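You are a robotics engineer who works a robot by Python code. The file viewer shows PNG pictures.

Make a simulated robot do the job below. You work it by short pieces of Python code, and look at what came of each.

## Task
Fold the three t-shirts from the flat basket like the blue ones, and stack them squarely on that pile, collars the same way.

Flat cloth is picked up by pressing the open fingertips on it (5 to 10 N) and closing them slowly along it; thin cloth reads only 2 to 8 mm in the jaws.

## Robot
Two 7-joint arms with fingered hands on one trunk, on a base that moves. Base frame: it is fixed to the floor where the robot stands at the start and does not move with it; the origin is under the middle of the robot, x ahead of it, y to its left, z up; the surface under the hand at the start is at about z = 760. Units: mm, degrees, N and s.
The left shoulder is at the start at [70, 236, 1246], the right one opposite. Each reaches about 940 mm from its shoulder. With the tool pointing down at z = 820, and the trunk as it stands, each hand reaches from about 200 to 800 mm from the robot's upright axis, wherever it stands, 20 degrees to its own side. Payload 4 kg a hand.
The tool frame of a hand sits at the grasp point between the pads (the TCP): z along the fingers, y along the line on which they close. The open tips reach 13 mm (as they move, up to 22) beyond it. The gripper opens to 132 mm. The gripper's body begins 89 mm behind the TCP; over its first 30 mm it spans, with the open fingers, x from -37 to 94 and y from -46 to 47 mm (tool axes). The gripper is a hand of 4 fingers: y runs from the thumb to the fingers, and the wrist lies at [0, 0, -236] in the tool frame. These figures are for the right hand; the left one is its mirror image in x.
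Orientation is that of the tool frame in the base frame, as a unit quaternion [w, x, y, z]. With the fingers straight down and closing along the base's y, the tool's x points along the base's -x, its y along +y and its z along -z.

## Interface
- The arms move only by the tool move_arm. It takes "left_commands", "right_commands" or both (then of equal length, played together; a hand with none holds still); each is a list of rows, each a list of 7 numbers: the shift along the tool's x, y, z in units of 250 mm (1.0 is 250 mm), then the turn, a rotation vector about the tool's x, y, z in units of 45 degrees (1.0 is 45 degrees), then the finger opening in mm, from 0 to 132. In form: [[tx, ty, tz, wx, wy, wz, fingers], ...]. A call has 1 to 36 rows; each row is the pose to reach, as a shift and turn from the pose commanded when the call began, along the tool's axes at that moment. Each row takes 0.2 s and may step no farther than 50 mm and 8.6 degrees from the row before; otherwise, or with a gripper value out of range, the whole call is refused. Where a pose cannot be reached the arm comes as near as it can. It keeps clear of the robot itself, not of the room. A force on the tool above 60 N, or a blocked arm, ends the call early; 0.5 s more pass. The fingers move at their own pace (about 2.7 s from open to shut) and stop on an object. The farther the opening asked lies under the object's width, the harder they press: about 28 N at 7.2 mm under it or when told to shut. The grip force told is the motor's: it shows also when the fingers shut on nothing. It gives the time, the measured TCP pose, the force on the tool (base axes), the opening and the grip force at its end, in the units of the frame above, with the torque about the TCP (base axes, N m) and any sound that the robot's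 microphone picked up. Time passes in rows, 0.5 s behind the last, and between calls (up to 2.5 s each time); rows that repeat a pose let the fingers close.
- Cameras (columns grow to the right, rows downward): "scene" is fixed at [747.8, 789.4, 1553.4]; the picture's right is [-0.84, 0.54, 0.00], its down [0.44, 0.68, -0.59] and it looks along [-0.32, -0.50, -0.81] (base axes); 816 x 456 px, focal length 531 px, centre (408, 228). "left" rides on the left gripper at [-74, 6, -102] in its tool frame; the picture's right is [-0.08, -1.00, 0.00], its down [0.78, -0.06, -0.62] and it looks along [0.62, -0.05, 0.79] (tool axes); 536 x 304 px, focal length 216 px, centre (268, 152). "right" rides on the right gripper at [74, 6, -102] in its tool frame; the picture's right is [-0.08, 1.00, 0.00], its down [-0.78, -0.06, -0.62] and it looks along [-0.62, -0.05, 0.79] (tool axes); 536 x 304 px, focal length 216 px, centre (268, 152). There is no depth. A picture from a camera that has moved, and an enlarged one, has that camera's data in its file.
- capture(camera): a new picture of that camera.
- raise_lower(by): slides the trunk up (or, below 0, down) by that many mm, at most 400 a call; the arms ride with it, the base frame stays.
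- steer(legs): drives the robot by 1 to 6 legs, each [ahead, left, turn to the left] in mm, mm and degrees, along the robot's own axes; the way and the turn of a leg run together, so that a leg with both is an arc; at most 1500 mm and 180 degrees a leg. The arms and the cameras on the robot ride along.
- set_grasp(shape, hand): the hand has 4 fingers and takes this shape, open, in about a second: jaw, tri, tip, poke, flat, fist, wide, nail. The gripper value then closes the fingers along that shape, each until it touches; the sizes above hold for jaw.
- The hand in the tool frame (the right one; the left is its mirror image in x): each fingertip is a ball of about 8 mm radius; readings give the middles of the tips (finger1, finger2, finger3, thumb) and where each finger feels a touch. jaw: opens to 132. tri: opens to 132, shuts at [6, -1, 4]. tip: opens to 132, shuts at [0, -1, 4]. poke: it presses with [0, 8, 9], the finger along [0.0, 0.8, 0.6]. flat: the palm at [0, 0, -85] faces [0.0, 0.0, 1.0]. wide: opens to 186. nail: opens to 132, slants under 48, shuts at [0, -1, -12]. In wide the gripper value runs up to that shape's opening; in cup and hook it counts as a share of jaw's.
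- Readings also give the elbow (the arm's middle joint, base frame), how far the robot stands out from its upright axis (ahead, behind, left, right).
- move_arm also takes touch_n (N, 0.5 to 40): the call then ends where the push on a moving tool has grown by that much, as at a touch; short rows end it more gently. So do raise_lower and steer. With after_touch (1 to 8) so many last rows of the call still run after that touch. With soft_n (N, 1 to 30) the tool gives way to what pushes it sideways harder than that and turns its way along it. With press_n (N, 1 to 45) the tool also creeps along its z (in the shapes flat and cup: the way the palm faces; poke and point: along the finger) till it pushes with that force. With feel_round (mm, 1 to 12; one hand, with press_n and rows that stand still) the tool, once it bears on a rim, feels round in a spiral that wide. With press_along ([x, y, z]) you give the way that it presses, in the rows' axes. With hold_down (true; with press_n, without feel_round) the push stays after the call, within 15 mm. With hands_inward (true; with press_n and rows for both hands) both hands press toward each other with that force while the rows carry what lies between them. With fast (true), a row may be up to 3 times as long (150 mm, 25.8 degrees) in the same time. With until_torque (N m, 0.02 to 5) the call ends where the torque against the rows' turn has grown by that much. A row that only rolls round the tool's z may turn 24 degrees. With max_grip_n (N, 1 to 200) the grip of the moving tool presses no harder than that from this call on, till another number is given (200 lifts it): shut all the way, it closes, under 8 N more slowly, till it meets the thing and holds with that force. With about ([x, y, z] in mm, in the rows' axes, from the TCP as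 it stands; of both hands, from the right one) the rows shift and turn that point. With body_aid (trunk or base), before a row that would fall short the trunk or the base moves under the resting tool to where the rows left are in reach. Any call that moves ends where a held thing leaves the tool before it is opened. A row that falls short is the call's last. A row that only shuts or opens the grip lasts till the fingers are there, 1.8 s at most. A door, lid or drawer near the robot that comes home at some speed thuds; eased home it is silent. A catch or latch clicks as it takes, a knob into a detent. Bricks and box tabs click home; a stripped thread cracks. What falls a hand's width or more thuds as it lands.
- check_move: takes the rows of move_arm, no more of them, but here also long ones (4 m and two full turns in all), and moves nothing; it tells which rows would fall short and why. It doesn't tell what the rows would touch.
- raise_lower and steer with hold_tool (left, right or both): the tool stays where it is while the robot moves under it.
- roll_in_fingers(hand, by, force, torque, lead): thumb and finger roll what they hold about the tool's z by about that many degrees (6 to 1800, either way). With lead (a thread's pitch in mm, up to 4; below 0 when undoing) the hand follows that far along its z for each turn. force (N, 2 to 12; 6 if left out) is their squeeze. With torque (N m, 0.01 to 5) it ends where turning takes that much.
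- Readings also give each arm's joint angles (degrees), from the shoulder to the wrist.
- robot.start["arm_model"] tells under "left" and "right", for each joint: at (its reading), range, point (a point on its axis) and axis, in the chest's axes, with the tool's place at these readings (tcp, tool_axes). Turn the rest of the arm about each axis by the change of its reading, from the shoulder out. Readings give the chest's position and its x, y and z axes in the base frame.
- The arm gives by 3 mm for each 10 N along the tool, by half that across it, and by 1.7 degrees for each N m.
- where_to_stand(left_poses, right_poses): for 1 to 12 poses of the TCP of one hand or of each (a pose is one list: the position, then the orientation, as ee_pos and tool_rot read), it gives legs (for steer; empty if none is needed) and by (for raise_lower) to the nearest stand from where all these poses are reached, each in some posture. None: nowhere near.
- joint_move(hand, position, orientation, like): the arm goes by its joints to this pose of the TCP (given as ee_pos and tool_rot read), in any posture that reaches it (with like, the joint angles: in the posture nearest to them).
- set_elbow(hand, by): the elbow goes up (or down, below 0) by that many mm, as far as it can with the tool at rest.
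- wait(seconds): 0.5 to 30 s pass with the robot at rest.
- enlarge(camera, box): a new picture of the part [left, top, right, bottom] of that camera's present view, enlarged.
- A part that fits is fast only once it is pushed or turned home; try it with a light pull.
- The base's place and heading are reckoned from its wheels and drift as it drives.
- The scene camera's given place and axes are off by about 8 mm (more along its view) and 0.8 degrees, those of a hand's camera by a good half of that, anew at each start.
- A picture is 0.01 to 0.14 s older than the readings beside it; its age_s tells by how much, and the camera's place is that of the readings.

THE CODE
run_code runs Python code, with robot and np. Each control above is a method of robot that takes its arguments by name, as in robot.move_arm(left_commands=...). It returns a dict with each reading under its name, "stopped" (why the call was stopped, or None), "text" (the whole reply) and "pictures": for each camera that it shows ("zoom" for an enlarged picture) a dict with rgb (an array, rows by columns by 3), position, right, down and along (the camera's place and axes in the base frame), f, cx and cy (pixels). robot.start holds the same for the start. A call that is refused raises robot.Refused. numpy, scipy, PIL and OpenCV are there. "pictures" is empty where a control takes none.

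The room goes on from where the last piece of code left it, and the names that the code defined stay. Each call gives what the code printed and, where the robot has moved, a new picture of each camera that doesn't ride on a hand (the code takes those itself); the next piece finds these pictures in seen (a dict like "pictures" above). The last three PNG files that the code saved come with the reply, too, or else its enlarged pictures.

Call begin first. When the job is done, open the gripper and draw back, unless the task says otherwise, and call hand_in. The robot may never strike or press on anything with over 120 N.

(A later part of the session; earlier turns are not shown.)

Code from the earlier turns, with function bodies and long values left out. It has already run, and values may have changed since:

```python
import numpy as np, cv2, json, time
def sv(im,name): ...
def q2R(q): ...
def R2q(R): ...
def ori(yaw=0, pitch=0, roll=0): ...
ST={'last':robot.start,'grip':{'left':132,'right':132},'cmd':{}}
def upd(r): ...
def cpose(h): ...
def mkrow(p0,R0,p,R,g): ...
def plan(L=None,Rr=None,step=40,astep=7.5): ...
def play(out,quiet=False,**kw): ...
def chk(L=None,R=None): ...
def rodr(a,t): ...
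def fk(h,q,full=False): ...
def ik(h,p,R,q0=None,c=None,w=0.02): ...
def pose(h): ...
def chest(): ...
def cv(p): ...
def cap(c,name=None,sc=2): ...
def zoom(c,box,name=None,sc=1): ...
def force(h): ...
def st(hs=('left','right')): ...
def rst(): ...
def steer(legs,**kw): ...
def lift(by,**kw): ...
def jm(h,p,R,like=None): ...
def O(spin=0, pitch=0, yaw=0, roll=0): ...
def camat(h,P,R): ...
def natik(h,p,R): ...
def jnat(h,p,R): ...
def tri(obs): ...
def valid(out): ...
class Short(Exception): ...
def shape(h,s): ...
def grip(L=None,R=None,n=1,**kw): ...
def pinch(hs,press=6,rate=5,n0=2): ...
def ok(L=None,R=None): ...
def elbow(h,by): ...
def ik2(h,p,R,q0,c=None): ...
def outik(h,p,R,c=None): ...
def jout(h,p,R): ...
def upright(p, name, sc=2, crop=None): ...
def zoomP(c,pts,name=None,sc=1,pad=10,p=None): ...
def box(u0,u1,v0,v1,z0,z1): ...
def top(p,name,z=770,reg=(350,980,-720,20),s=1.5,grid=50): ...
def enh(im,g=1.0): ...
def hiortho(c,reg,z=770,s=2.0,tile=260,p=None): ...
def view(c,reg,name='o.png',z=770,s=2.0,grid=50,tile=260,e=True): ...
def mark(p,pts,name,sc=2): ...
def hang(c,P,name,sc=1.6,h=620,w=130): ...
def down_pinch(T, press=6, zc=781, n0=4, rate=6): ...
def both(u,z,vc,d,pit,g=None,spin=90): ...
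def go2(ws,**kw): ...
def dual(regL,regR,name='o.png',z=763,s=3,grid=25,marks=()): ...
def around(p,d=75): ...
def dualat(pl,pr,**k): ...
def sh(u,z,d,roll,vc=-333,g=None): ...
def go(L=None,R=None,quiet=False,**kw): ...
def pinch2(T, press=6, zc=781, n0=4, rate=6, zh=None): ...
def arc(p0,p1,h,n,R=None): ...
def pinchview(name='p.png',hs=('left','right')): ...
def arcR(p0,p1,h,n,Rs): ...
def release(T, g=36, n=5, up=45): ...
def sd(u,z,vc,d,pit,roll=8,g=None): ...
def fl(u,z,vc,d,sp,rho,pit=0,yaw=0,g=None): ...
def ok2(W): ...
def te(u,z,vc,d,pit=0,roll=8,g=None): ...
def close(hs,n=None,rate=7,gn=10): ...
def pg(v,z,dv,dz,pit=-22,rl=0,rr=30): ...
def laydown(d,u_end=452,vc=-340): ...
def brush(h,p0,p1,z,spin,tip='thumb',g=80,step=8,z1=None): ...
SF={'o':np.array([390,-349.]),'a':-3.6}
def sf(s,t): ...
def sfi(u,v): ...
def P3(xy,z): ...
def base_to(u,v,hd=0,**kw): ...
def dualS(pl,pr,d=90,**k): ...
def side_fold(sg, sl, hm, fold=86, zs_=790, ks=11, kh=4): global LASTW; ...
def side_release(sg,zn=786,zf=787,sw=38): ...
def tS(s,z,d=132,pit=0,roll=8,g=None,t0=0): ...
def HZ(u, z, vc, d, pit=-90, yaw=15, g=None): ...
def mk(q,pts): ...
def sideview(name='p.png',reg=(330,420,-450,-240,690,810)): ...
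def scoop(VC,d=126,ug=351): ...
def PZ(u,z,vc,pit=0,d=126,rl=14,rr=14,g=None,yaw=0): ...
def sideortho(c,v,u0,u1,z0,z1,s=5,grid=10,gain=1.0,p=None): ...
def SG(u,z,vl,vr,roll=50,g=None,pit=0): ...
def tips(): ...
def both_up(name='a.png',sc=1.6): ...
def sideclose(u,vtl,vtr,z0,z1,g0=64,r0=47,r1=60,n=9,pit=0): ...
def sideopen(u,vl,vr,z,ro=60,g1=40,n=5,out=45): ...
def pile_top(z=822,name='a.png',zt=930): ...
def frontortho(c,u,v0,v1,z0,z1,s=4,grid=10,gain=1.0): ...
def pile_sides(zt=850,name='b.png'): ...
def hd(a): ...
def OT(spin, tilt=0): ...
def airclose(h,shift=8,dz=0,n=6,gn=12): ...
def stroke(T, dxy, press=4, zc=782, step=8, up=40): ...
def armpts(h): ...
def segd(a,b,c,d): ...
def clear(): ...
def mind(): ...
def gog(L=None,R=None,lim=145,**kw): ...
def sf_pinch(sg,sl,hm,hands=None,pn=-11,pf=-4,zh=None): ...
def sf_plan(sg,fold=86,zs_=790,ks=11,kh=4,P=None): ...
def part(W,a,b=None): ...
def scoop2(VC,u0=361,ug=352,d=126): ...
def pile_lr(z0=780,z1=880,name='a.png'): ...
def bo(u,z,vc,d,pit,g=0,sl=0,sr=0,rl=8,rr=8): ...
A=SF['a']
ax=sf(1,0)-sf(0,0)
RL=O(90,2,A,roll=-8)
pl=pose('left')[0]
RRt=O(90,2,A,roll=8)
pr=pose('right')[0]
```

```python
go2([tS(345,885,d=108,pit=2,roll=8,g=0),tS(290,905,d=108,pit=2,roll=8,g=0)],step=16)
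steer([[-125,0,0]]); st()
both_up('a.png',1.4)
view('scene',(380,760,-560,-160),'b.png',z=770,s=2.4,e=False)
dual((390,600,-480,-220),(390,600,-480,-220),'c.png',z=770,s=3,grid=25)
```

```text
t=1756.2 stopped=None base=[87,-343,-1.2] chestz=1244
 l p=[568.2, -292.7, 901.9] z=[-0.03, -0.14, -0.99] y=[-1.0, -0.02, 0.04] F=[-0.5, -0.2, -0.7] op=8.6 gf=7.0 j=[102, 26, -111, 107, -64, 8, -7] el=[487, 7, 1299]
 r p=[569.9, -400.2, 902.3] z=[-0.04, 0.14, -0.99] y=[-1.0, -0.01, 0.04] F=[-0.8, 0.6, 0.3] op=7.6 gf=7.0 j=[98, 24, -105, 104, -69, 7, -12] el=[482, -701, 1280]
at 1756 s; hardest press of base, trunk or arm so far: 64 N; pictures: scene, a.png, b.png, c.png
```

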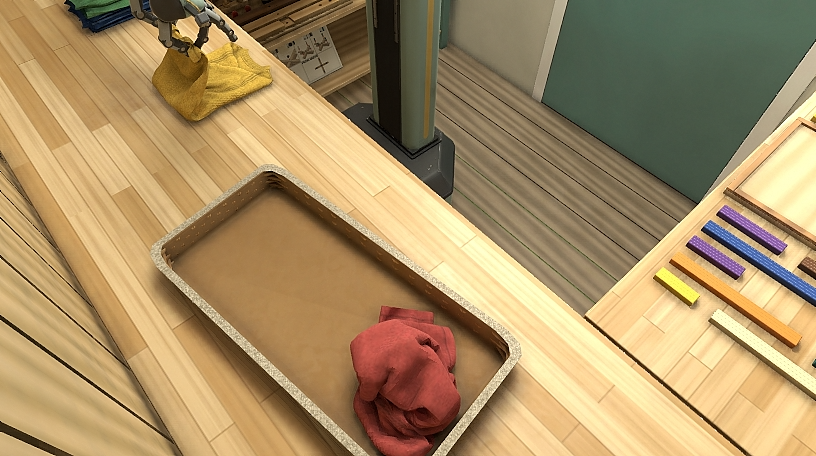

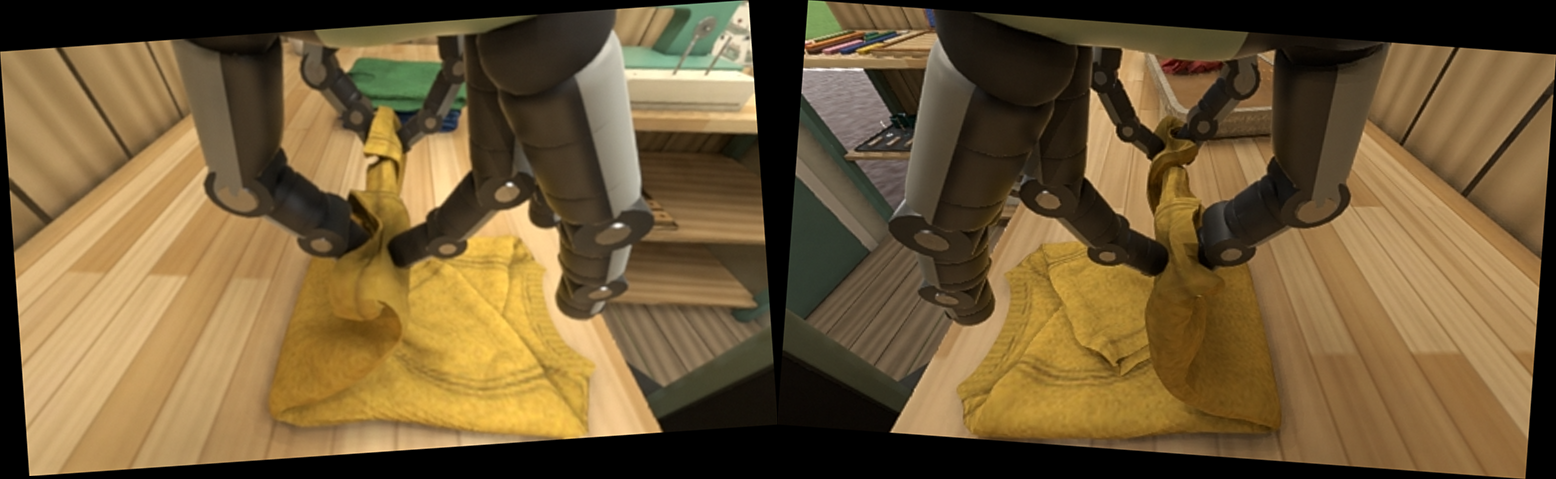

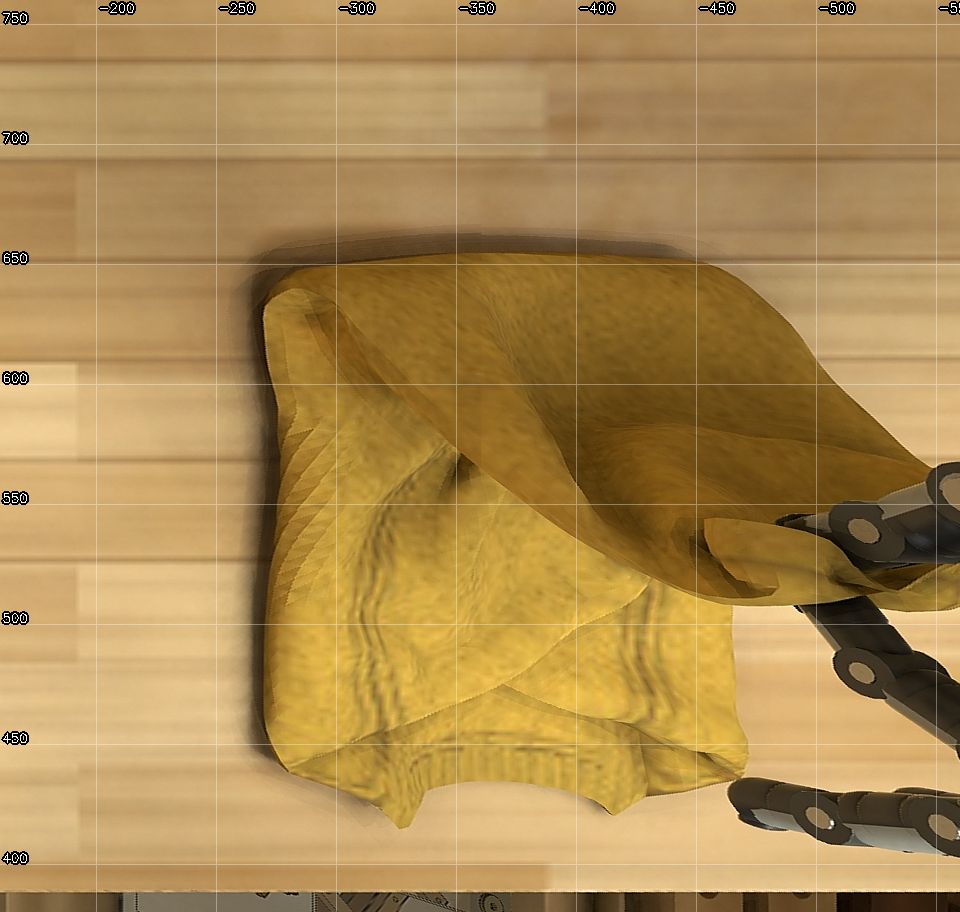

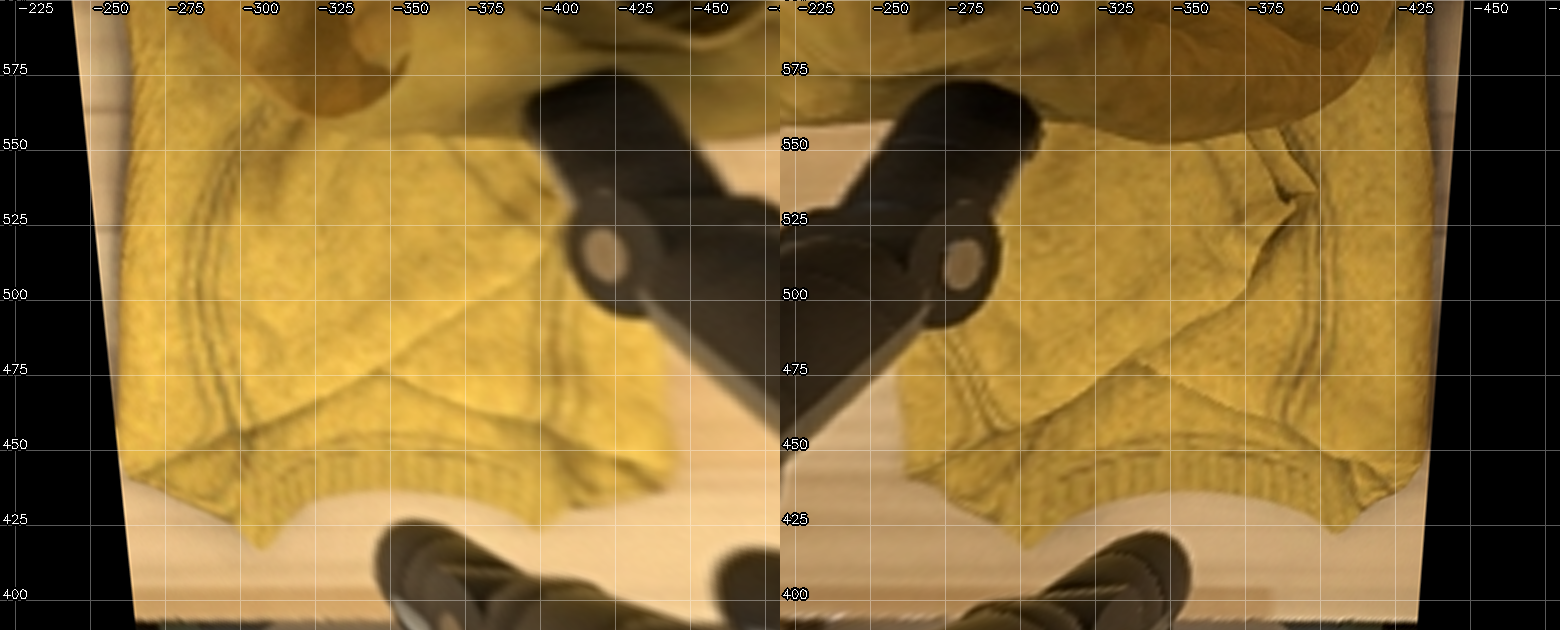

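```python
SF.update(o=np.array([420,-350.]),a=0.3); A=SF['a']
go2([tS(100,875,d=108,pit=2,roll=8,g=0),tS(62,835,d=108,pit=2,roll=8,g=0),tS(44,803,d=108,pit=2,roll=8,g=0)],step=14); st(); print(mind())
both_up('a.png',1.4)
view('scene',(380,760,-560,-160),'b.png',z=775,s=2.4,e=False)
sv(np.vstack([sideortho('left',-260,400,680,750,840,s=4,gain=1.2,p=cap('left')),sideortho('right',-438,400,680,750,840,s=4,gain=1.4,p=cap('right'))]),'c.png')
```

```text
t=1759.8 stopped=None base=[87,-343,-1.2] chestz=1246
 l p=[463.8, -294.3, 804.1] z=[-0.03, -0.13, -0.99] y=[-1.0, -0.0, 0.03] F=[0.1, -0.0, 0.0] op=8.6 gf=6.9 j=[90, 25, -117, 119, -58, -11, 1] el=[487, 2, 1234]
 r p=[464.9, -402.5, 804.0] z=[-0.03, 0.14, -0.99] y=[-1.0, -0.01, 0.03] F=[-0.4, 1.0, -0.1] op=7.6 gf=6.6 j=[86, 26, -111, 117, -63, -12, -3] el=[474, -713, 1214]
171
at 1760 s; hardest press of base, trunk or arm so far: 64 N; pictures: scene, a.png, b.png, c.png
```

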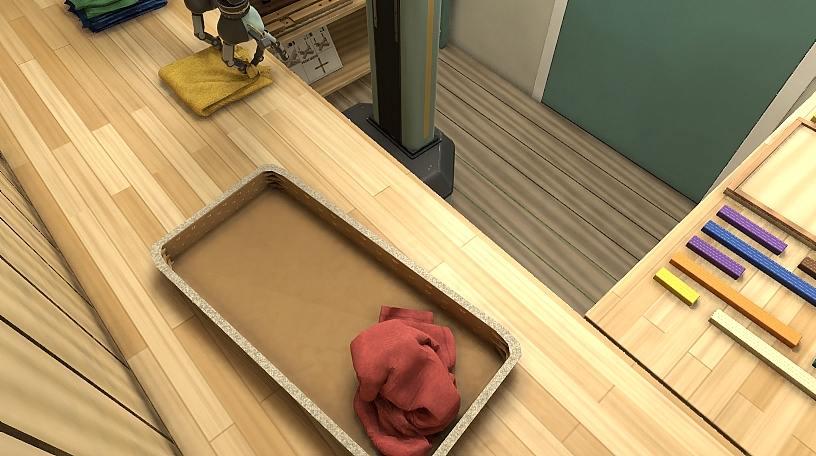

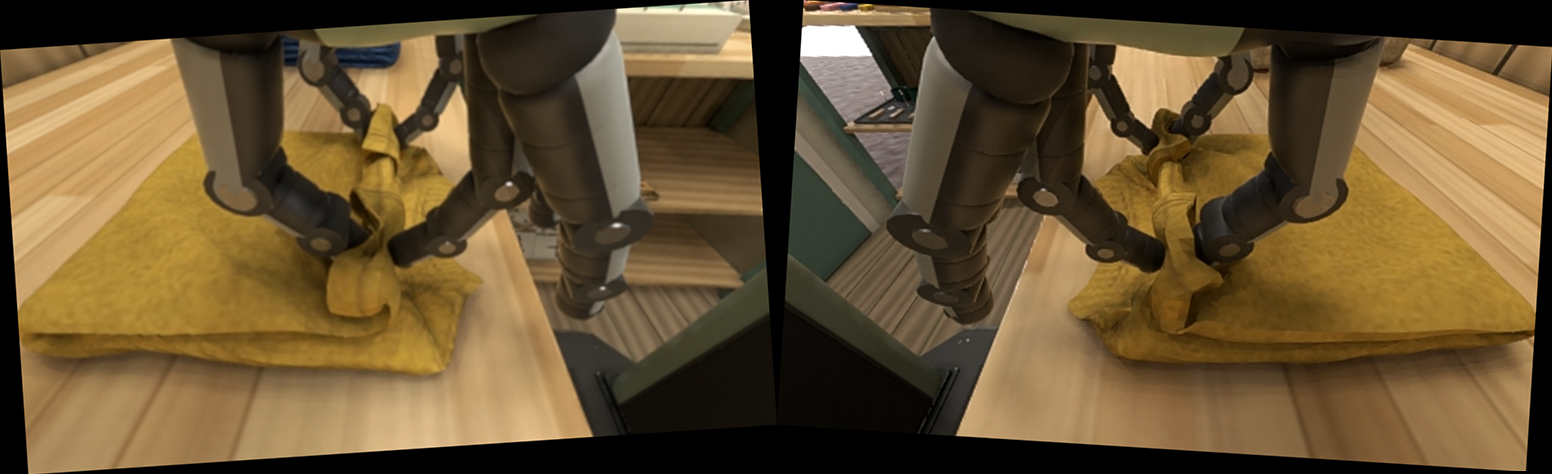

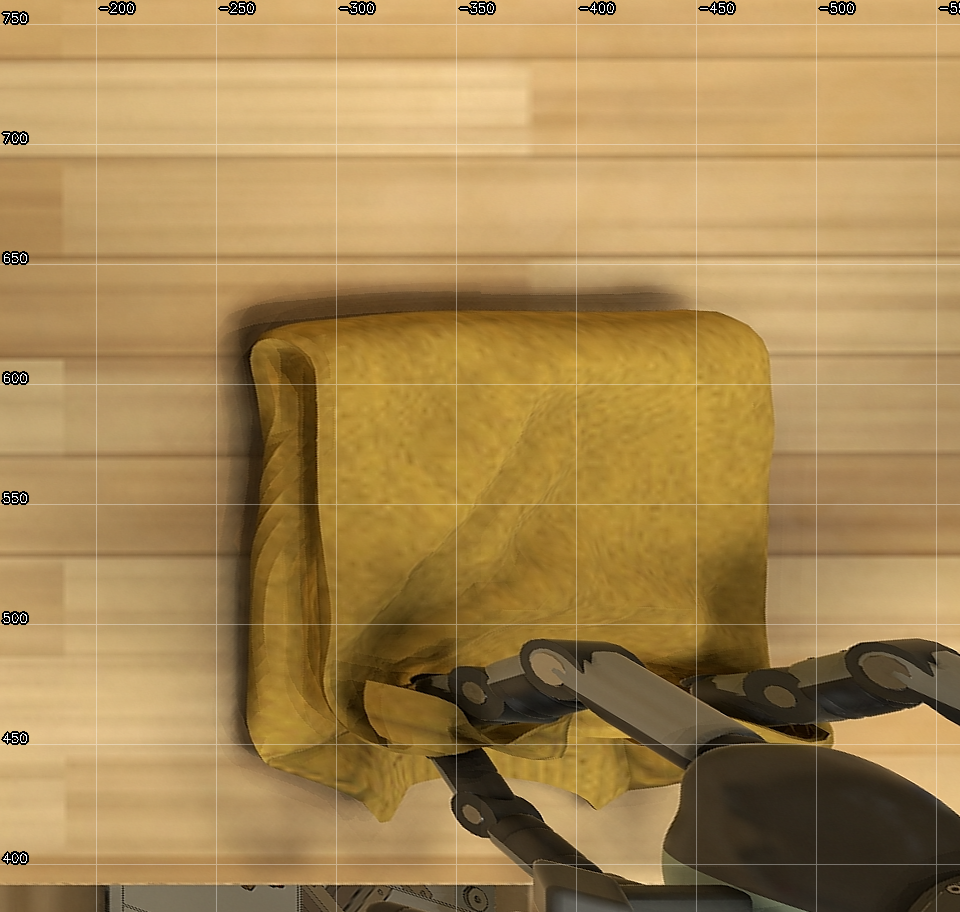

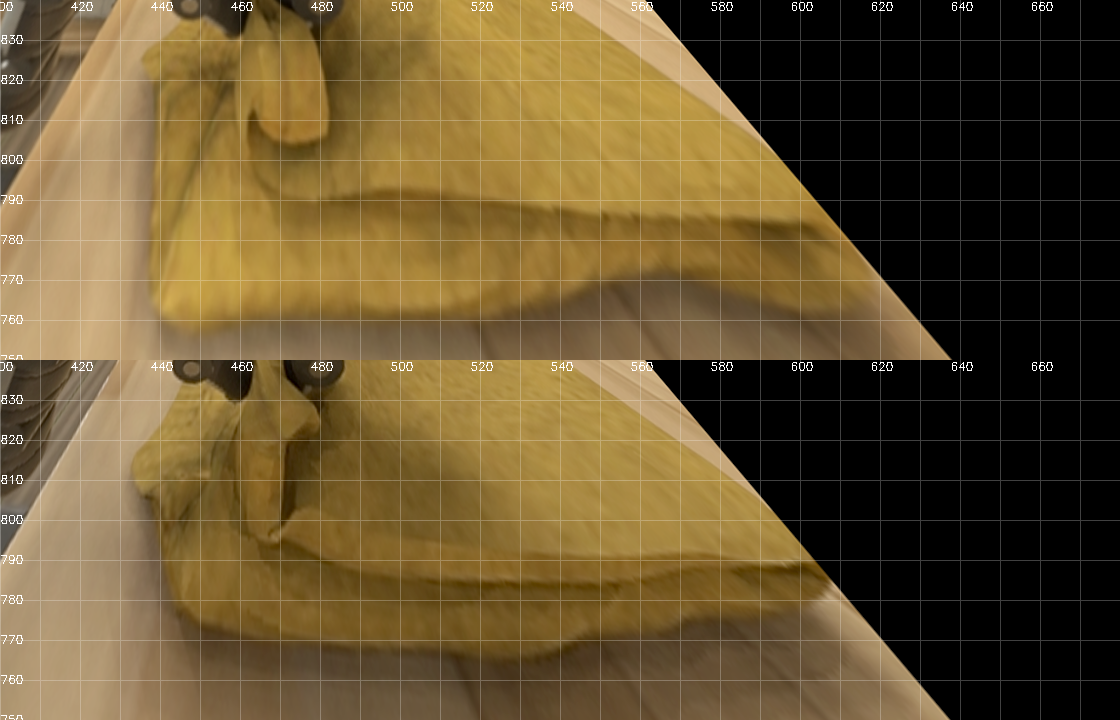

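```python
T_=lambda s,z,g=0,pit=2: tS(s,z,d=108,pit=pit,roll=8,g=g)
go2([T_(62,830),T_(78,842),T_(66,822),T_(57,803)],step=10)
go2([T_(55,802,10),T_(50,802,20),T_(42,802,30),T_(32,802,36),T_(20,801,38),T_(8,801,38),T_(-4,801,38),T_(-10,815,38),T_(-10,840,38)],step=12,check=False); st()
go2([PZ(450,880,-350,0,d=200,g=60,rl=10,rr=10),PZ(520,900,-350,0,d=380,g=120,rl=8,rr=8)],step=40)
both_up('a.png',1.4)
dual((390,690,-500,-200),(390,690,-500,-200),'c.png',z=785,s=2.6,grid=25)
view('scene',(380,760,-560,-160),'b.png',z=780,s=2.4,e=False)
```

```text
t=1766.0 stopped=None base=[87,-343,-1.2] chestz=1243
 l p=[410.3, -293.9, 839.2] z=[-0.04, -0.14, -0.99] y=[-1.0, -0.01, 0.04] F=[0.0, 0.1, 0.3] op=38.0 gf=0.1 j=[93, 25, -114, 131, -62, -12, 13] el=[491, 3, 1246]
 r p=[410.2, -402.8, 841.2] z=[-0.03, 0.14, -0.99] y=[-1.0, -0.01, 0.03] F=[0.2, 0.2, -0.3] op=37.4 gf=0.2 j=[89, 26, -109, 130, -67, -13, 10] el=[475, -710, 1226]
at 1768 s; hardest press of base, trunk or arm so far: 64 N; pictures: scene, a.png, c.png, b.png
```

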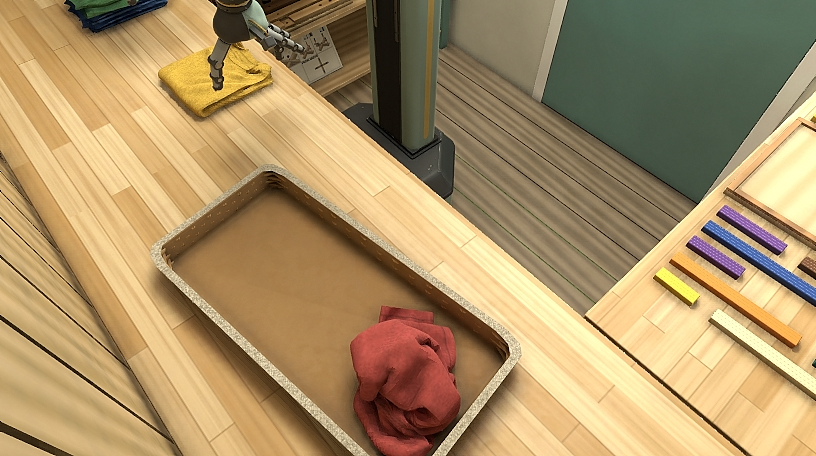

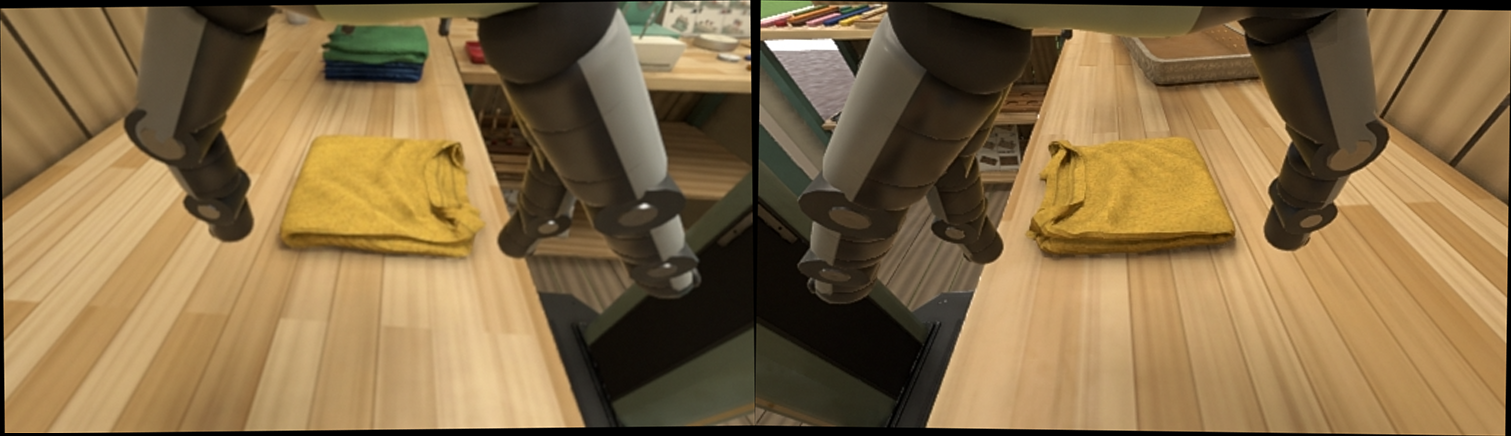

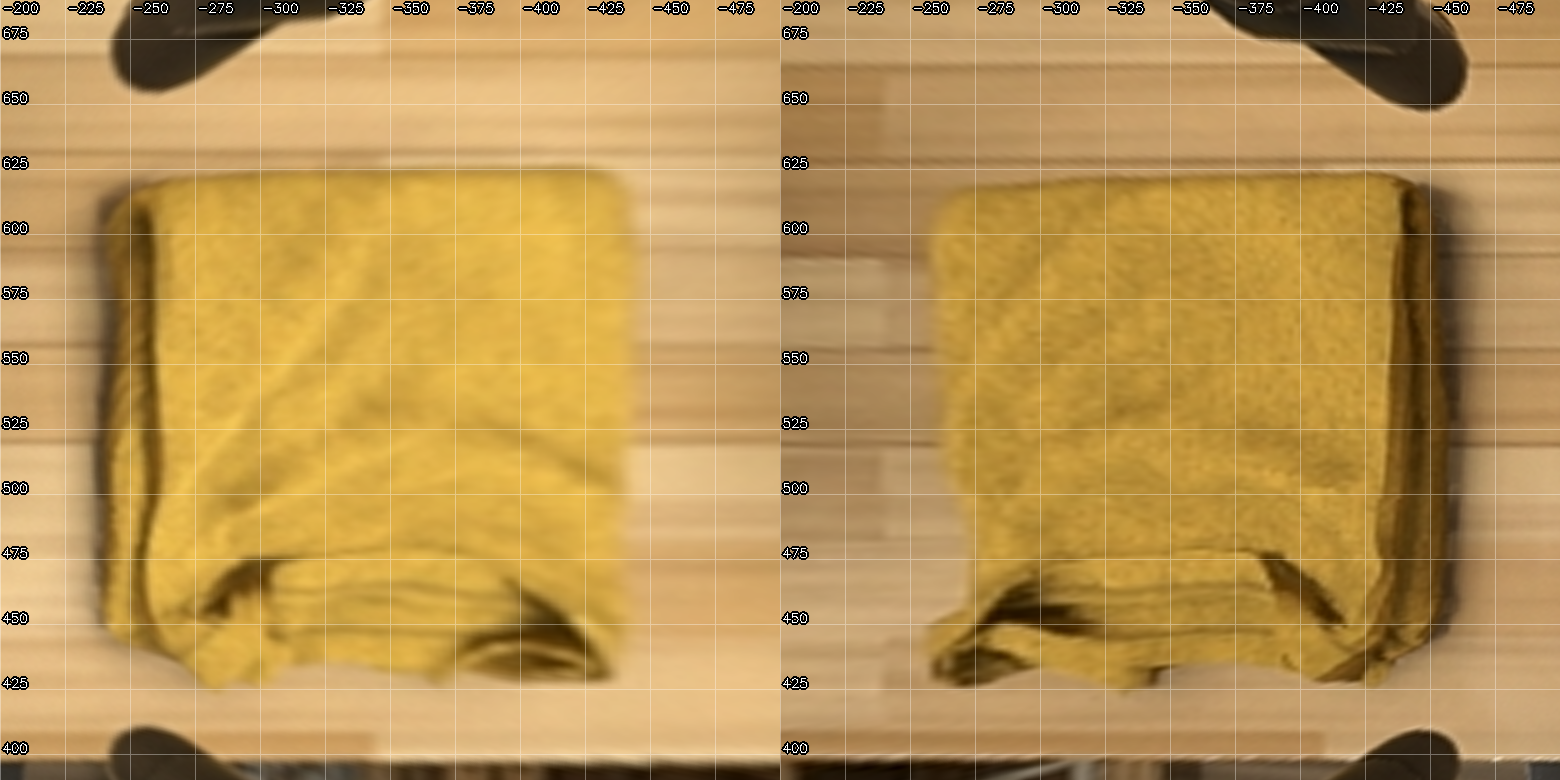

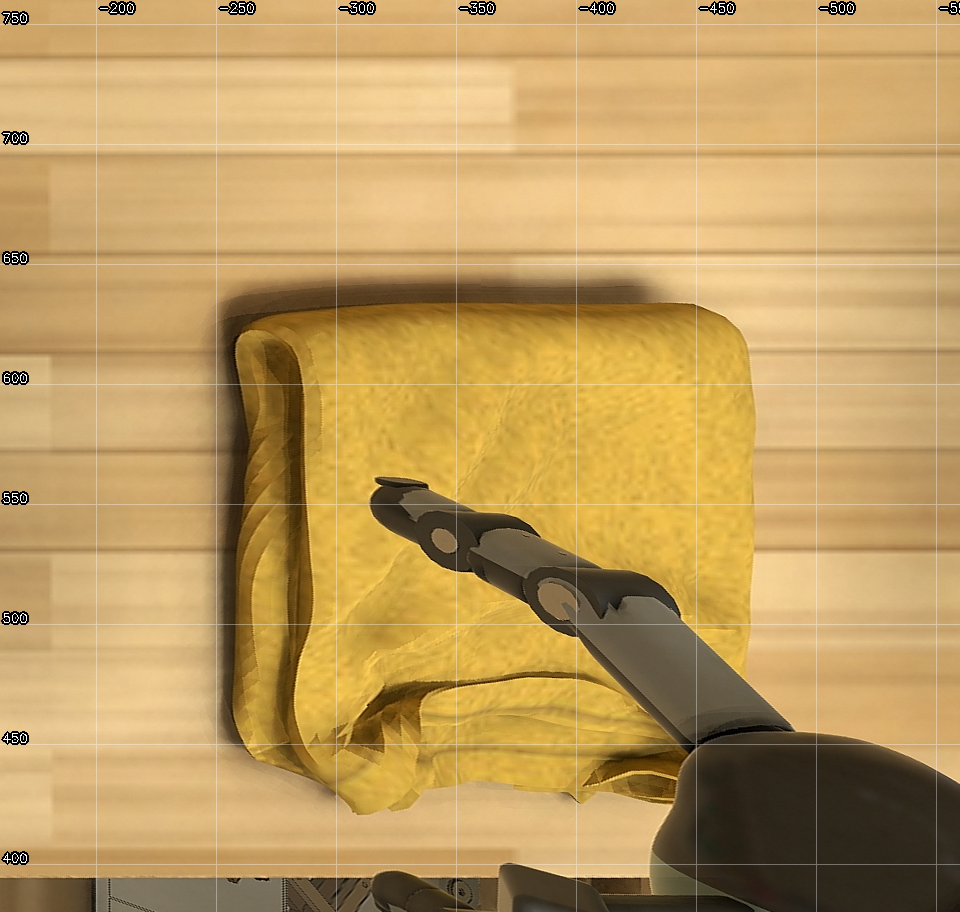

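```python
go(L=[([540,-90,930],O(90,0,0,roll=-8),120)],R=[([520,-420,880],O(45,0),50)],step=40)
go(R=[([505,-348,835],O(0,0),34),([503,-348,797],O(0,0),34)],step=25); print(mind())
pinchview('c.png',('right',))
go(R=[([470,-348,796],O(0,0),34),([440,-348,798],O(0,0),34),([425,-348,799],O(0,0),34)],step=8); print(force('right'))
go(R=[([420,-348,840],O(0,0),34),([470,-380,880],O(30,0),80),([520,-530,900],O(90,0,0,roll=8),120)],L=[([540,-90,930],O(90,0,0,roll=-8),120)]*2+[([520,-170,900],O(90,0,0,roll=-8),120)],step=35)
both_up('a.png',1.4)
dual((390,690,-500,-200),(390,690,-500,-200),'b.png',z=785,s=2.6,grid=25)
```

```text
274
[-0.66872674 -0.40349045  1.        ]
at 1779 s; hardest press of base, trunk or arm so far: 64 N; pictures: scene, c.png, a.png, b.png
```

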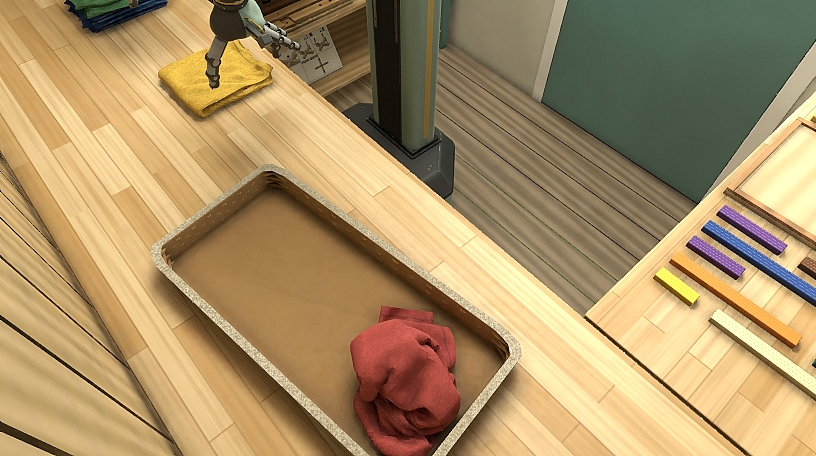

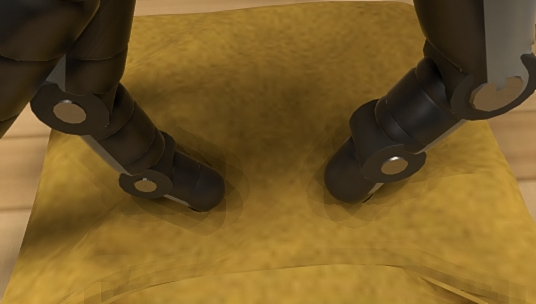

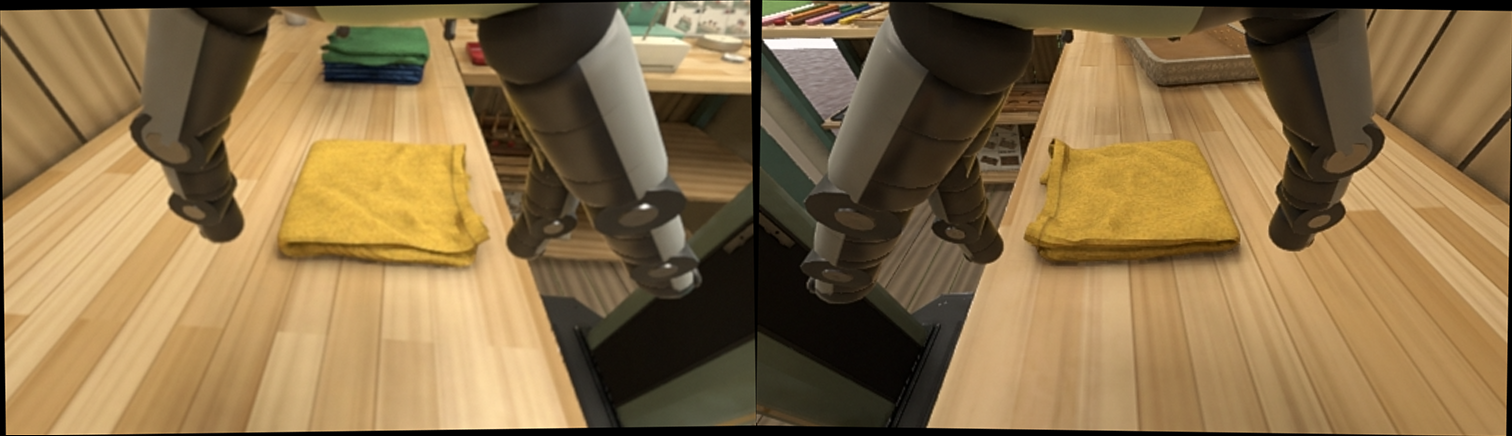

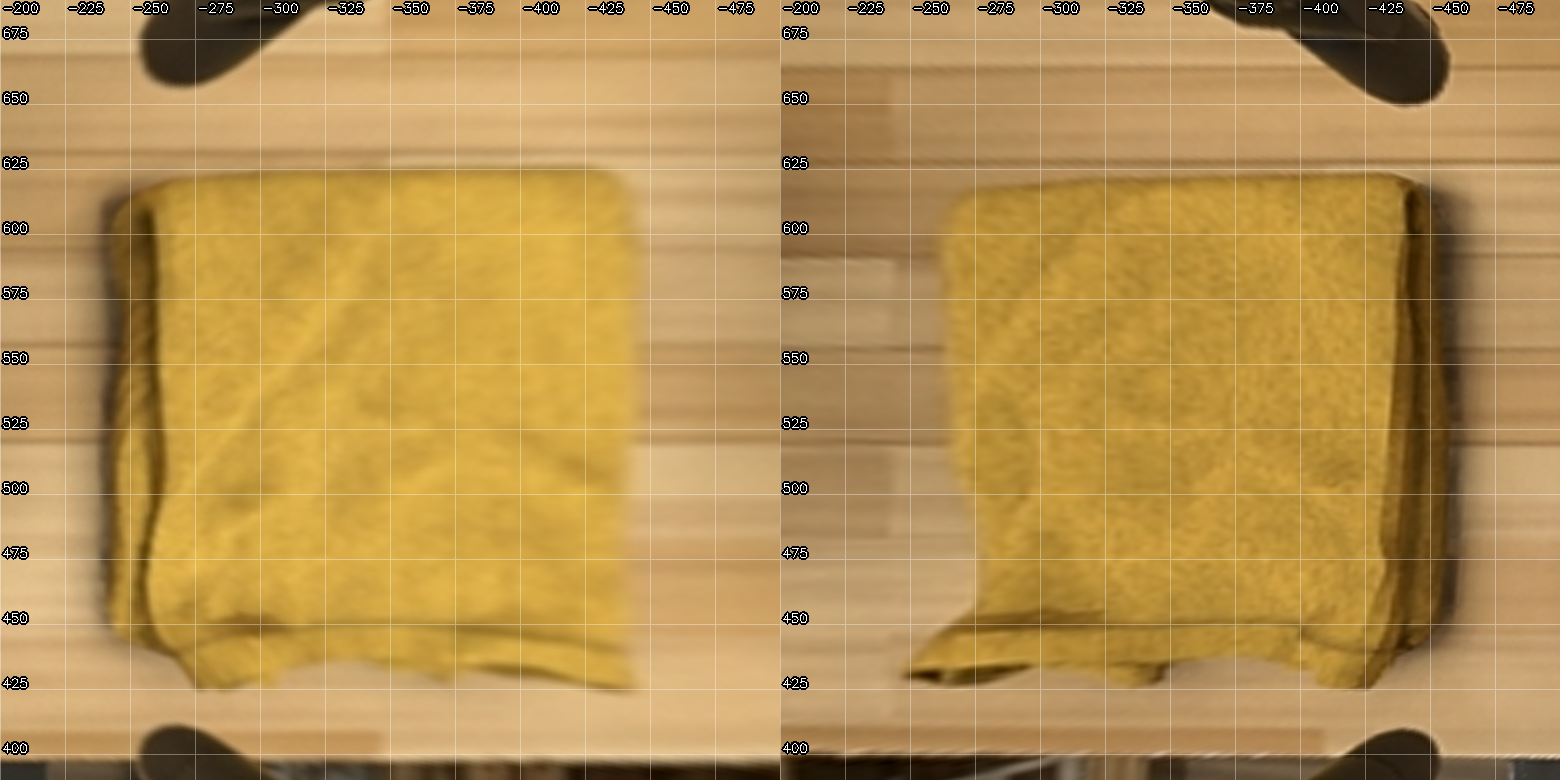

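```python
stroke({'left':([560,-295],O(90,0,0,roll=-10),36),'right':([560,-403],O(90,0,0,roll=10),36)},(-84,0),press=3,zc=798,step=7,up=60)
go2([PZ(480,900,-350,0,d=380,g=120,rl=8,rr=8)],step=40); st()
both_up('a.png',1.4)
dual((320,620,-500,-200),(320,620,-500,-200),'b.png',z=785,s=2.6,grid=25)
```

```text
left [ 477.8 -297.4  784.9] [1.1 0.  0.9]
right [ 475.2 -402.4  785.6] [0.2 1.1 0.9]
t=1788.6 stopped=None base=[87,-343,-1.2] chestz=1257
 l p=[478.9, -160.5, 900.4] z=[-0.0, -0.14, -0.99] y=[-1.0, 0.0, 0.0] F=[0.1, -0.7, -1.2] op=118.4 gf=0.1 j=[101, 52, -114, 131, -67, -2, -13] el=[397, 141, 1291]
 r p=[479.4, -539.3, 897.6] z=[-0.0, 0.14, -0.99] y=[-1.0, -0.0, 0.0] F=[0.1, 0.9, -0.6] op=118.1 gf=0.0 j=[106, 49, -121, 130, -62, -1, -14] el=[389, -835, 1309]
at 1789 s; hardest press of base, trunk or arm so far: 64 N; pictures: scene, a.png, b.png
```

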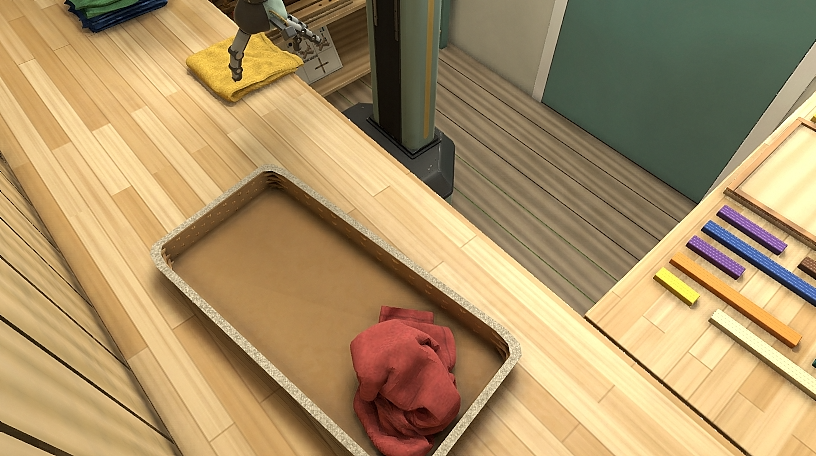

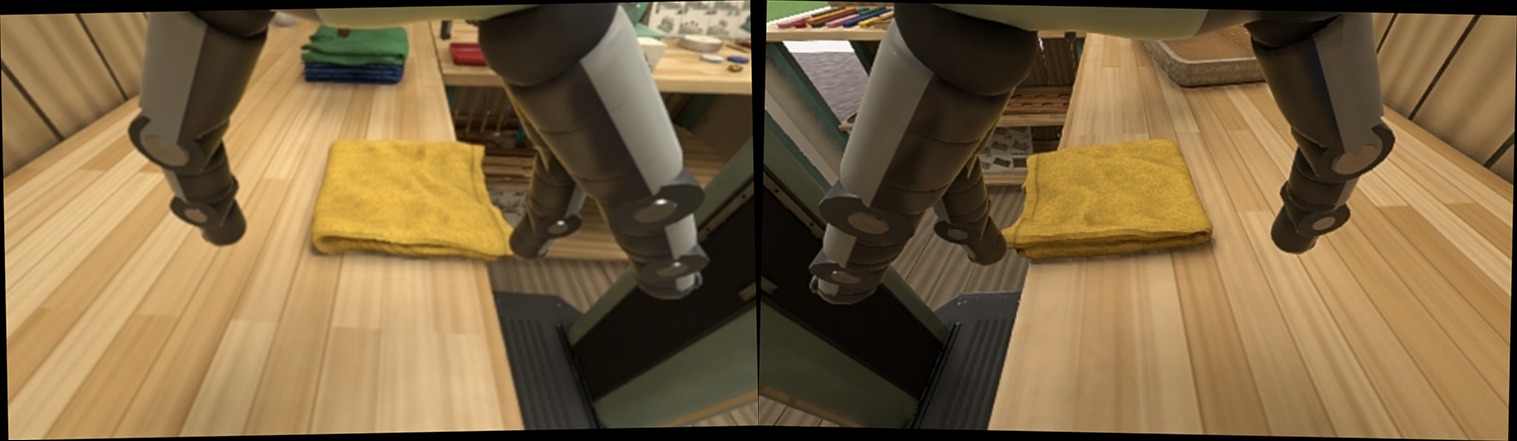

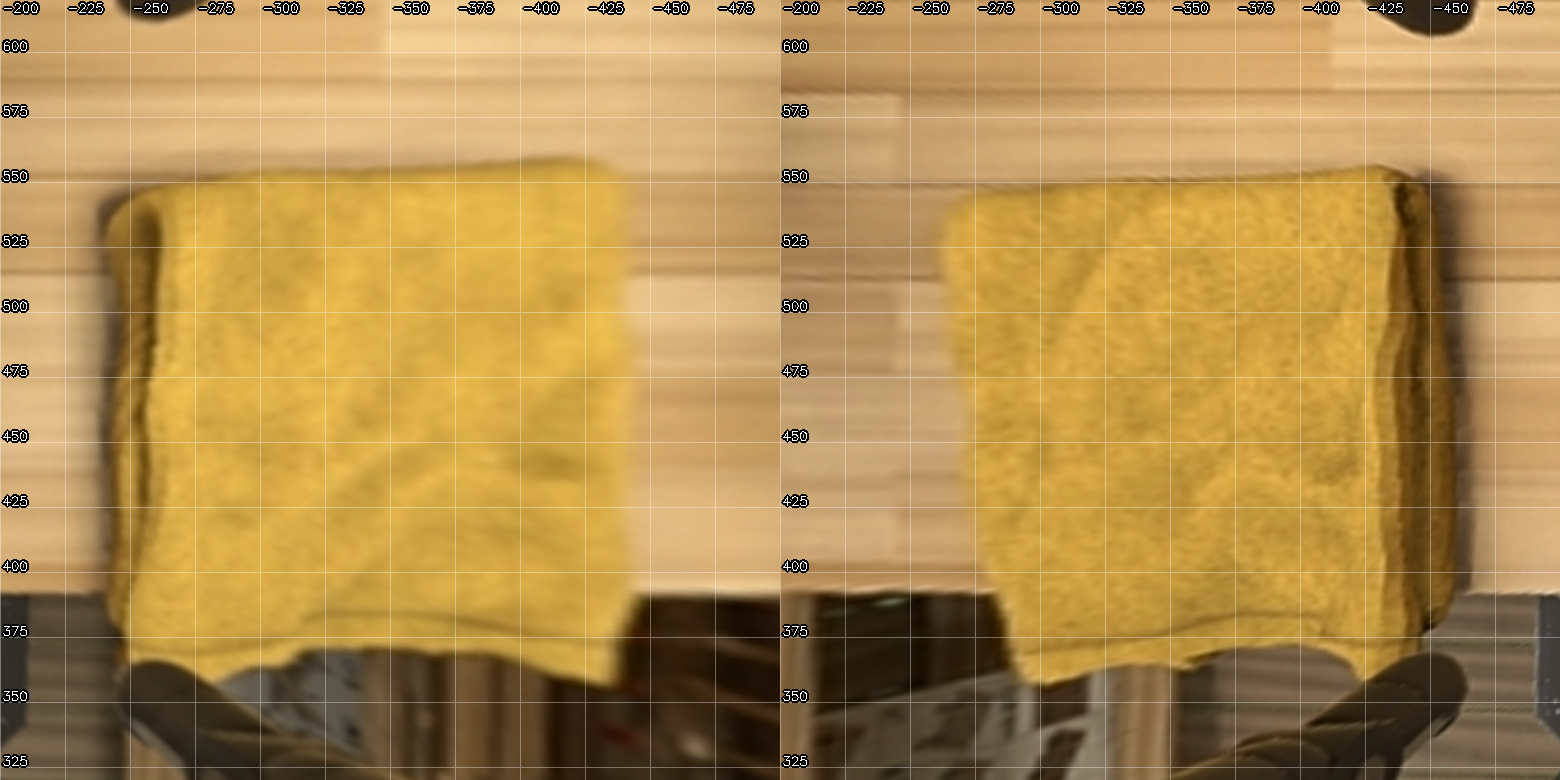

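```python
stroke({'left':([495,-295],O(90,0,0,roll=-10),36),'right':([495,-403],O(90,0,0,roll=10),36)},{'left':(-19,0),'right':(-24,0)},press=4,zc=790,step=5,up=60)
go2([PZ(480,900,-350,0,d=380,g=120,rl=8,rr=8)],step=40); st()
both_up('a.png',1.4)
dual((320,620,-500,-200),(320,620,-500,-200),'b.png',z=780,s=2.6,grid=25)
```

```text
left [ 475.3 -298.5  784. ] [1.  0.7 3.1]
right [ 469.7 -400.5  784.6] [0.7 0.5 2. ]
t=1797.6 stopped=None base=[87,-343,-1.2] chestz=1259
 l p=[480.4, -161.5, 900.0] z=[-0.0, -0.14, -0.99] y=[-1.0, 0.0, 0.0] F=[0.0, -0.4, 0.1] op=119.4 gf=0.1 j=[99, 53, -112, 131, -68, -4, -14] el=[396, 143, 1285]
 r p=[479.8, -540.4, 900.4] z=[-0.0, 0.15, -0.99] y=[-1.0, -0.0, 0.0] F=[-0.6, -0.4, 0.1] op=118.8 gf=0.1 j=[105, 50, -118, 130, -63, -2, -15] el=[385, -839, 1306]
at 1798 s; hardest press of base, trunk or arm so far: 64 N; pictures: scene, a.png, b.png
```

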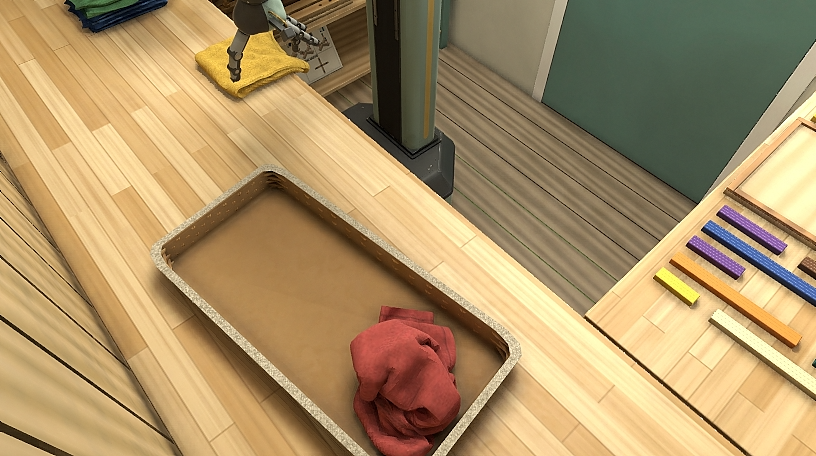

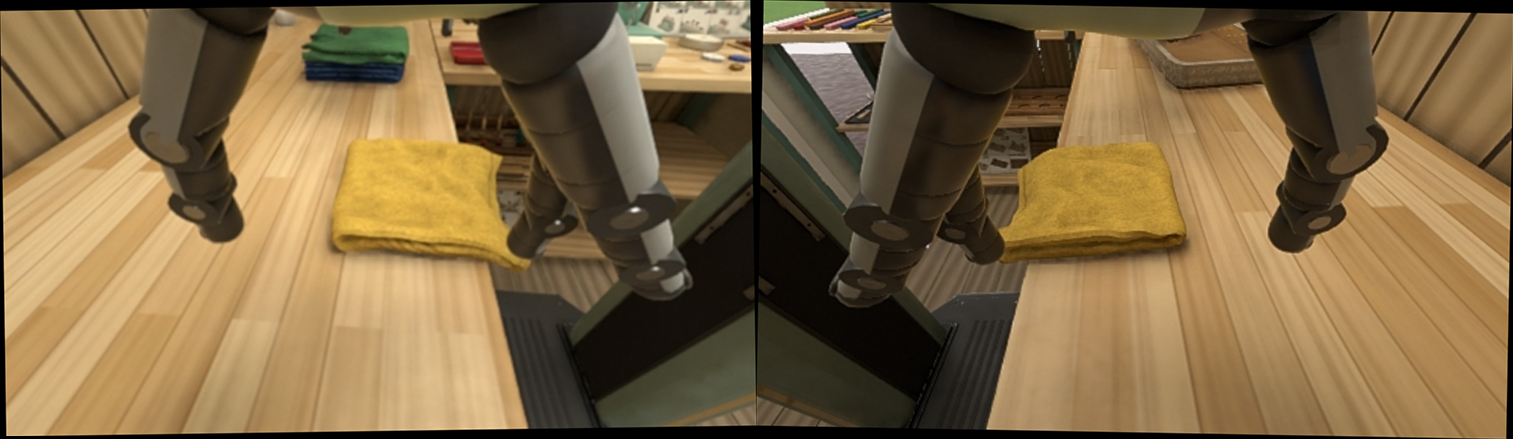

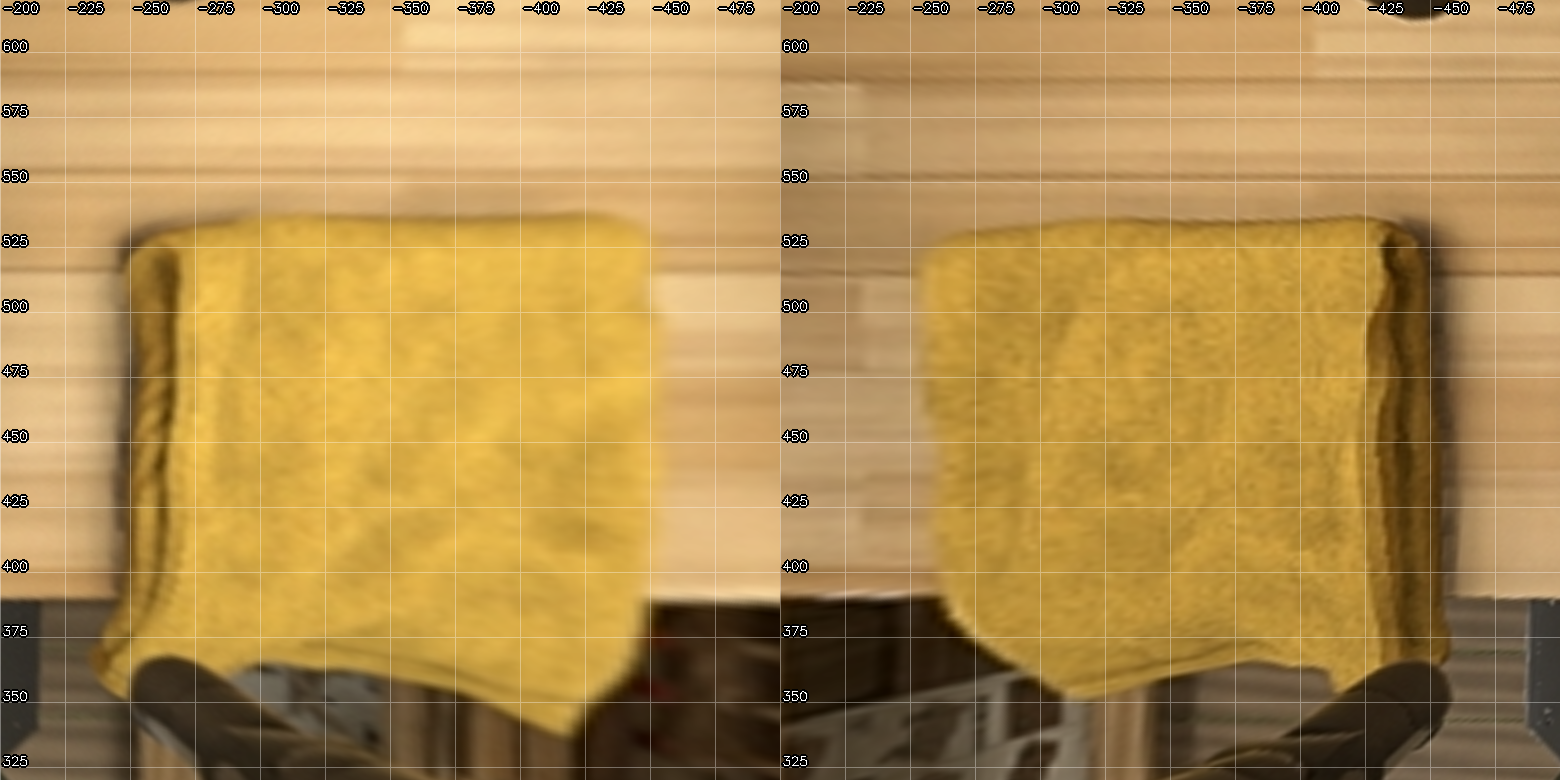

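```python
VC=-350
go2([HZ(500,950,VC,260,-35,8,70)],step=40)
base_to(-300,VC); lift(1166-ST['last']['chest position'][2])
go2([HZ(270,800,VC,200,-70,12,70),HZ(270,765,VC,130,-90,15,70)],step=35); st(); print(mind())
sideview('a.png',(320,420,-450,-250,690,810))
sv(np.vstack([sideortho('left',-262,310,560,700,810,s=4,gain=1.3),sideortho('right',-438,310,560,700,810,s=4,gain=1.5)]),'b.png')
```

```text
Traceback (most recent call last):
  File "code301", line 2, in <module>
    go2([HZ(500,950,VC,260,-35,8,70)],step=40)
    ~~~^^^^^^^^^^^^^^^^^^^^^^^^^^^^^^^^^^^^^^^
  File "code36", line 6, in go2
    return go(L=[w[0] for w in ws],R=[w[1] for w in ws],**kw)
  File "code47", line 4, in go
    r=_go(L=L,R=R,quiet=quiet,**kw)
  File "code10", line 8, in go
    raise Short(r['text'].split('\n')[0][:400]+' || '+' '.join(l[:400] for l in r['text'].split('\n')[1:] if 'fall short' in l))
Short: left hand would fall short: row 4, 5 (row 4: joint 4, 5 at its end (1 is at the shoulder); short by 15.0 mm and 7.0 degrees; the last pose is in reach with the trunk moved by 100.0 mm; with body_aid the robot looks for a place from which the rows are in reach) || right hand would fall short: row 4, 5 (row 4: joint 4, 5 at its end (1 is at the shoulder); short by 8.0 mm and 4.0 degrees; the last pose is in reach with the trunk moved by 50.0 mm; with body_aid the robot looks for a place from which the rows are in reach)
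at 1798 s; hardest press of base, trunk or arm so far: 64 N; pictures: scene
```

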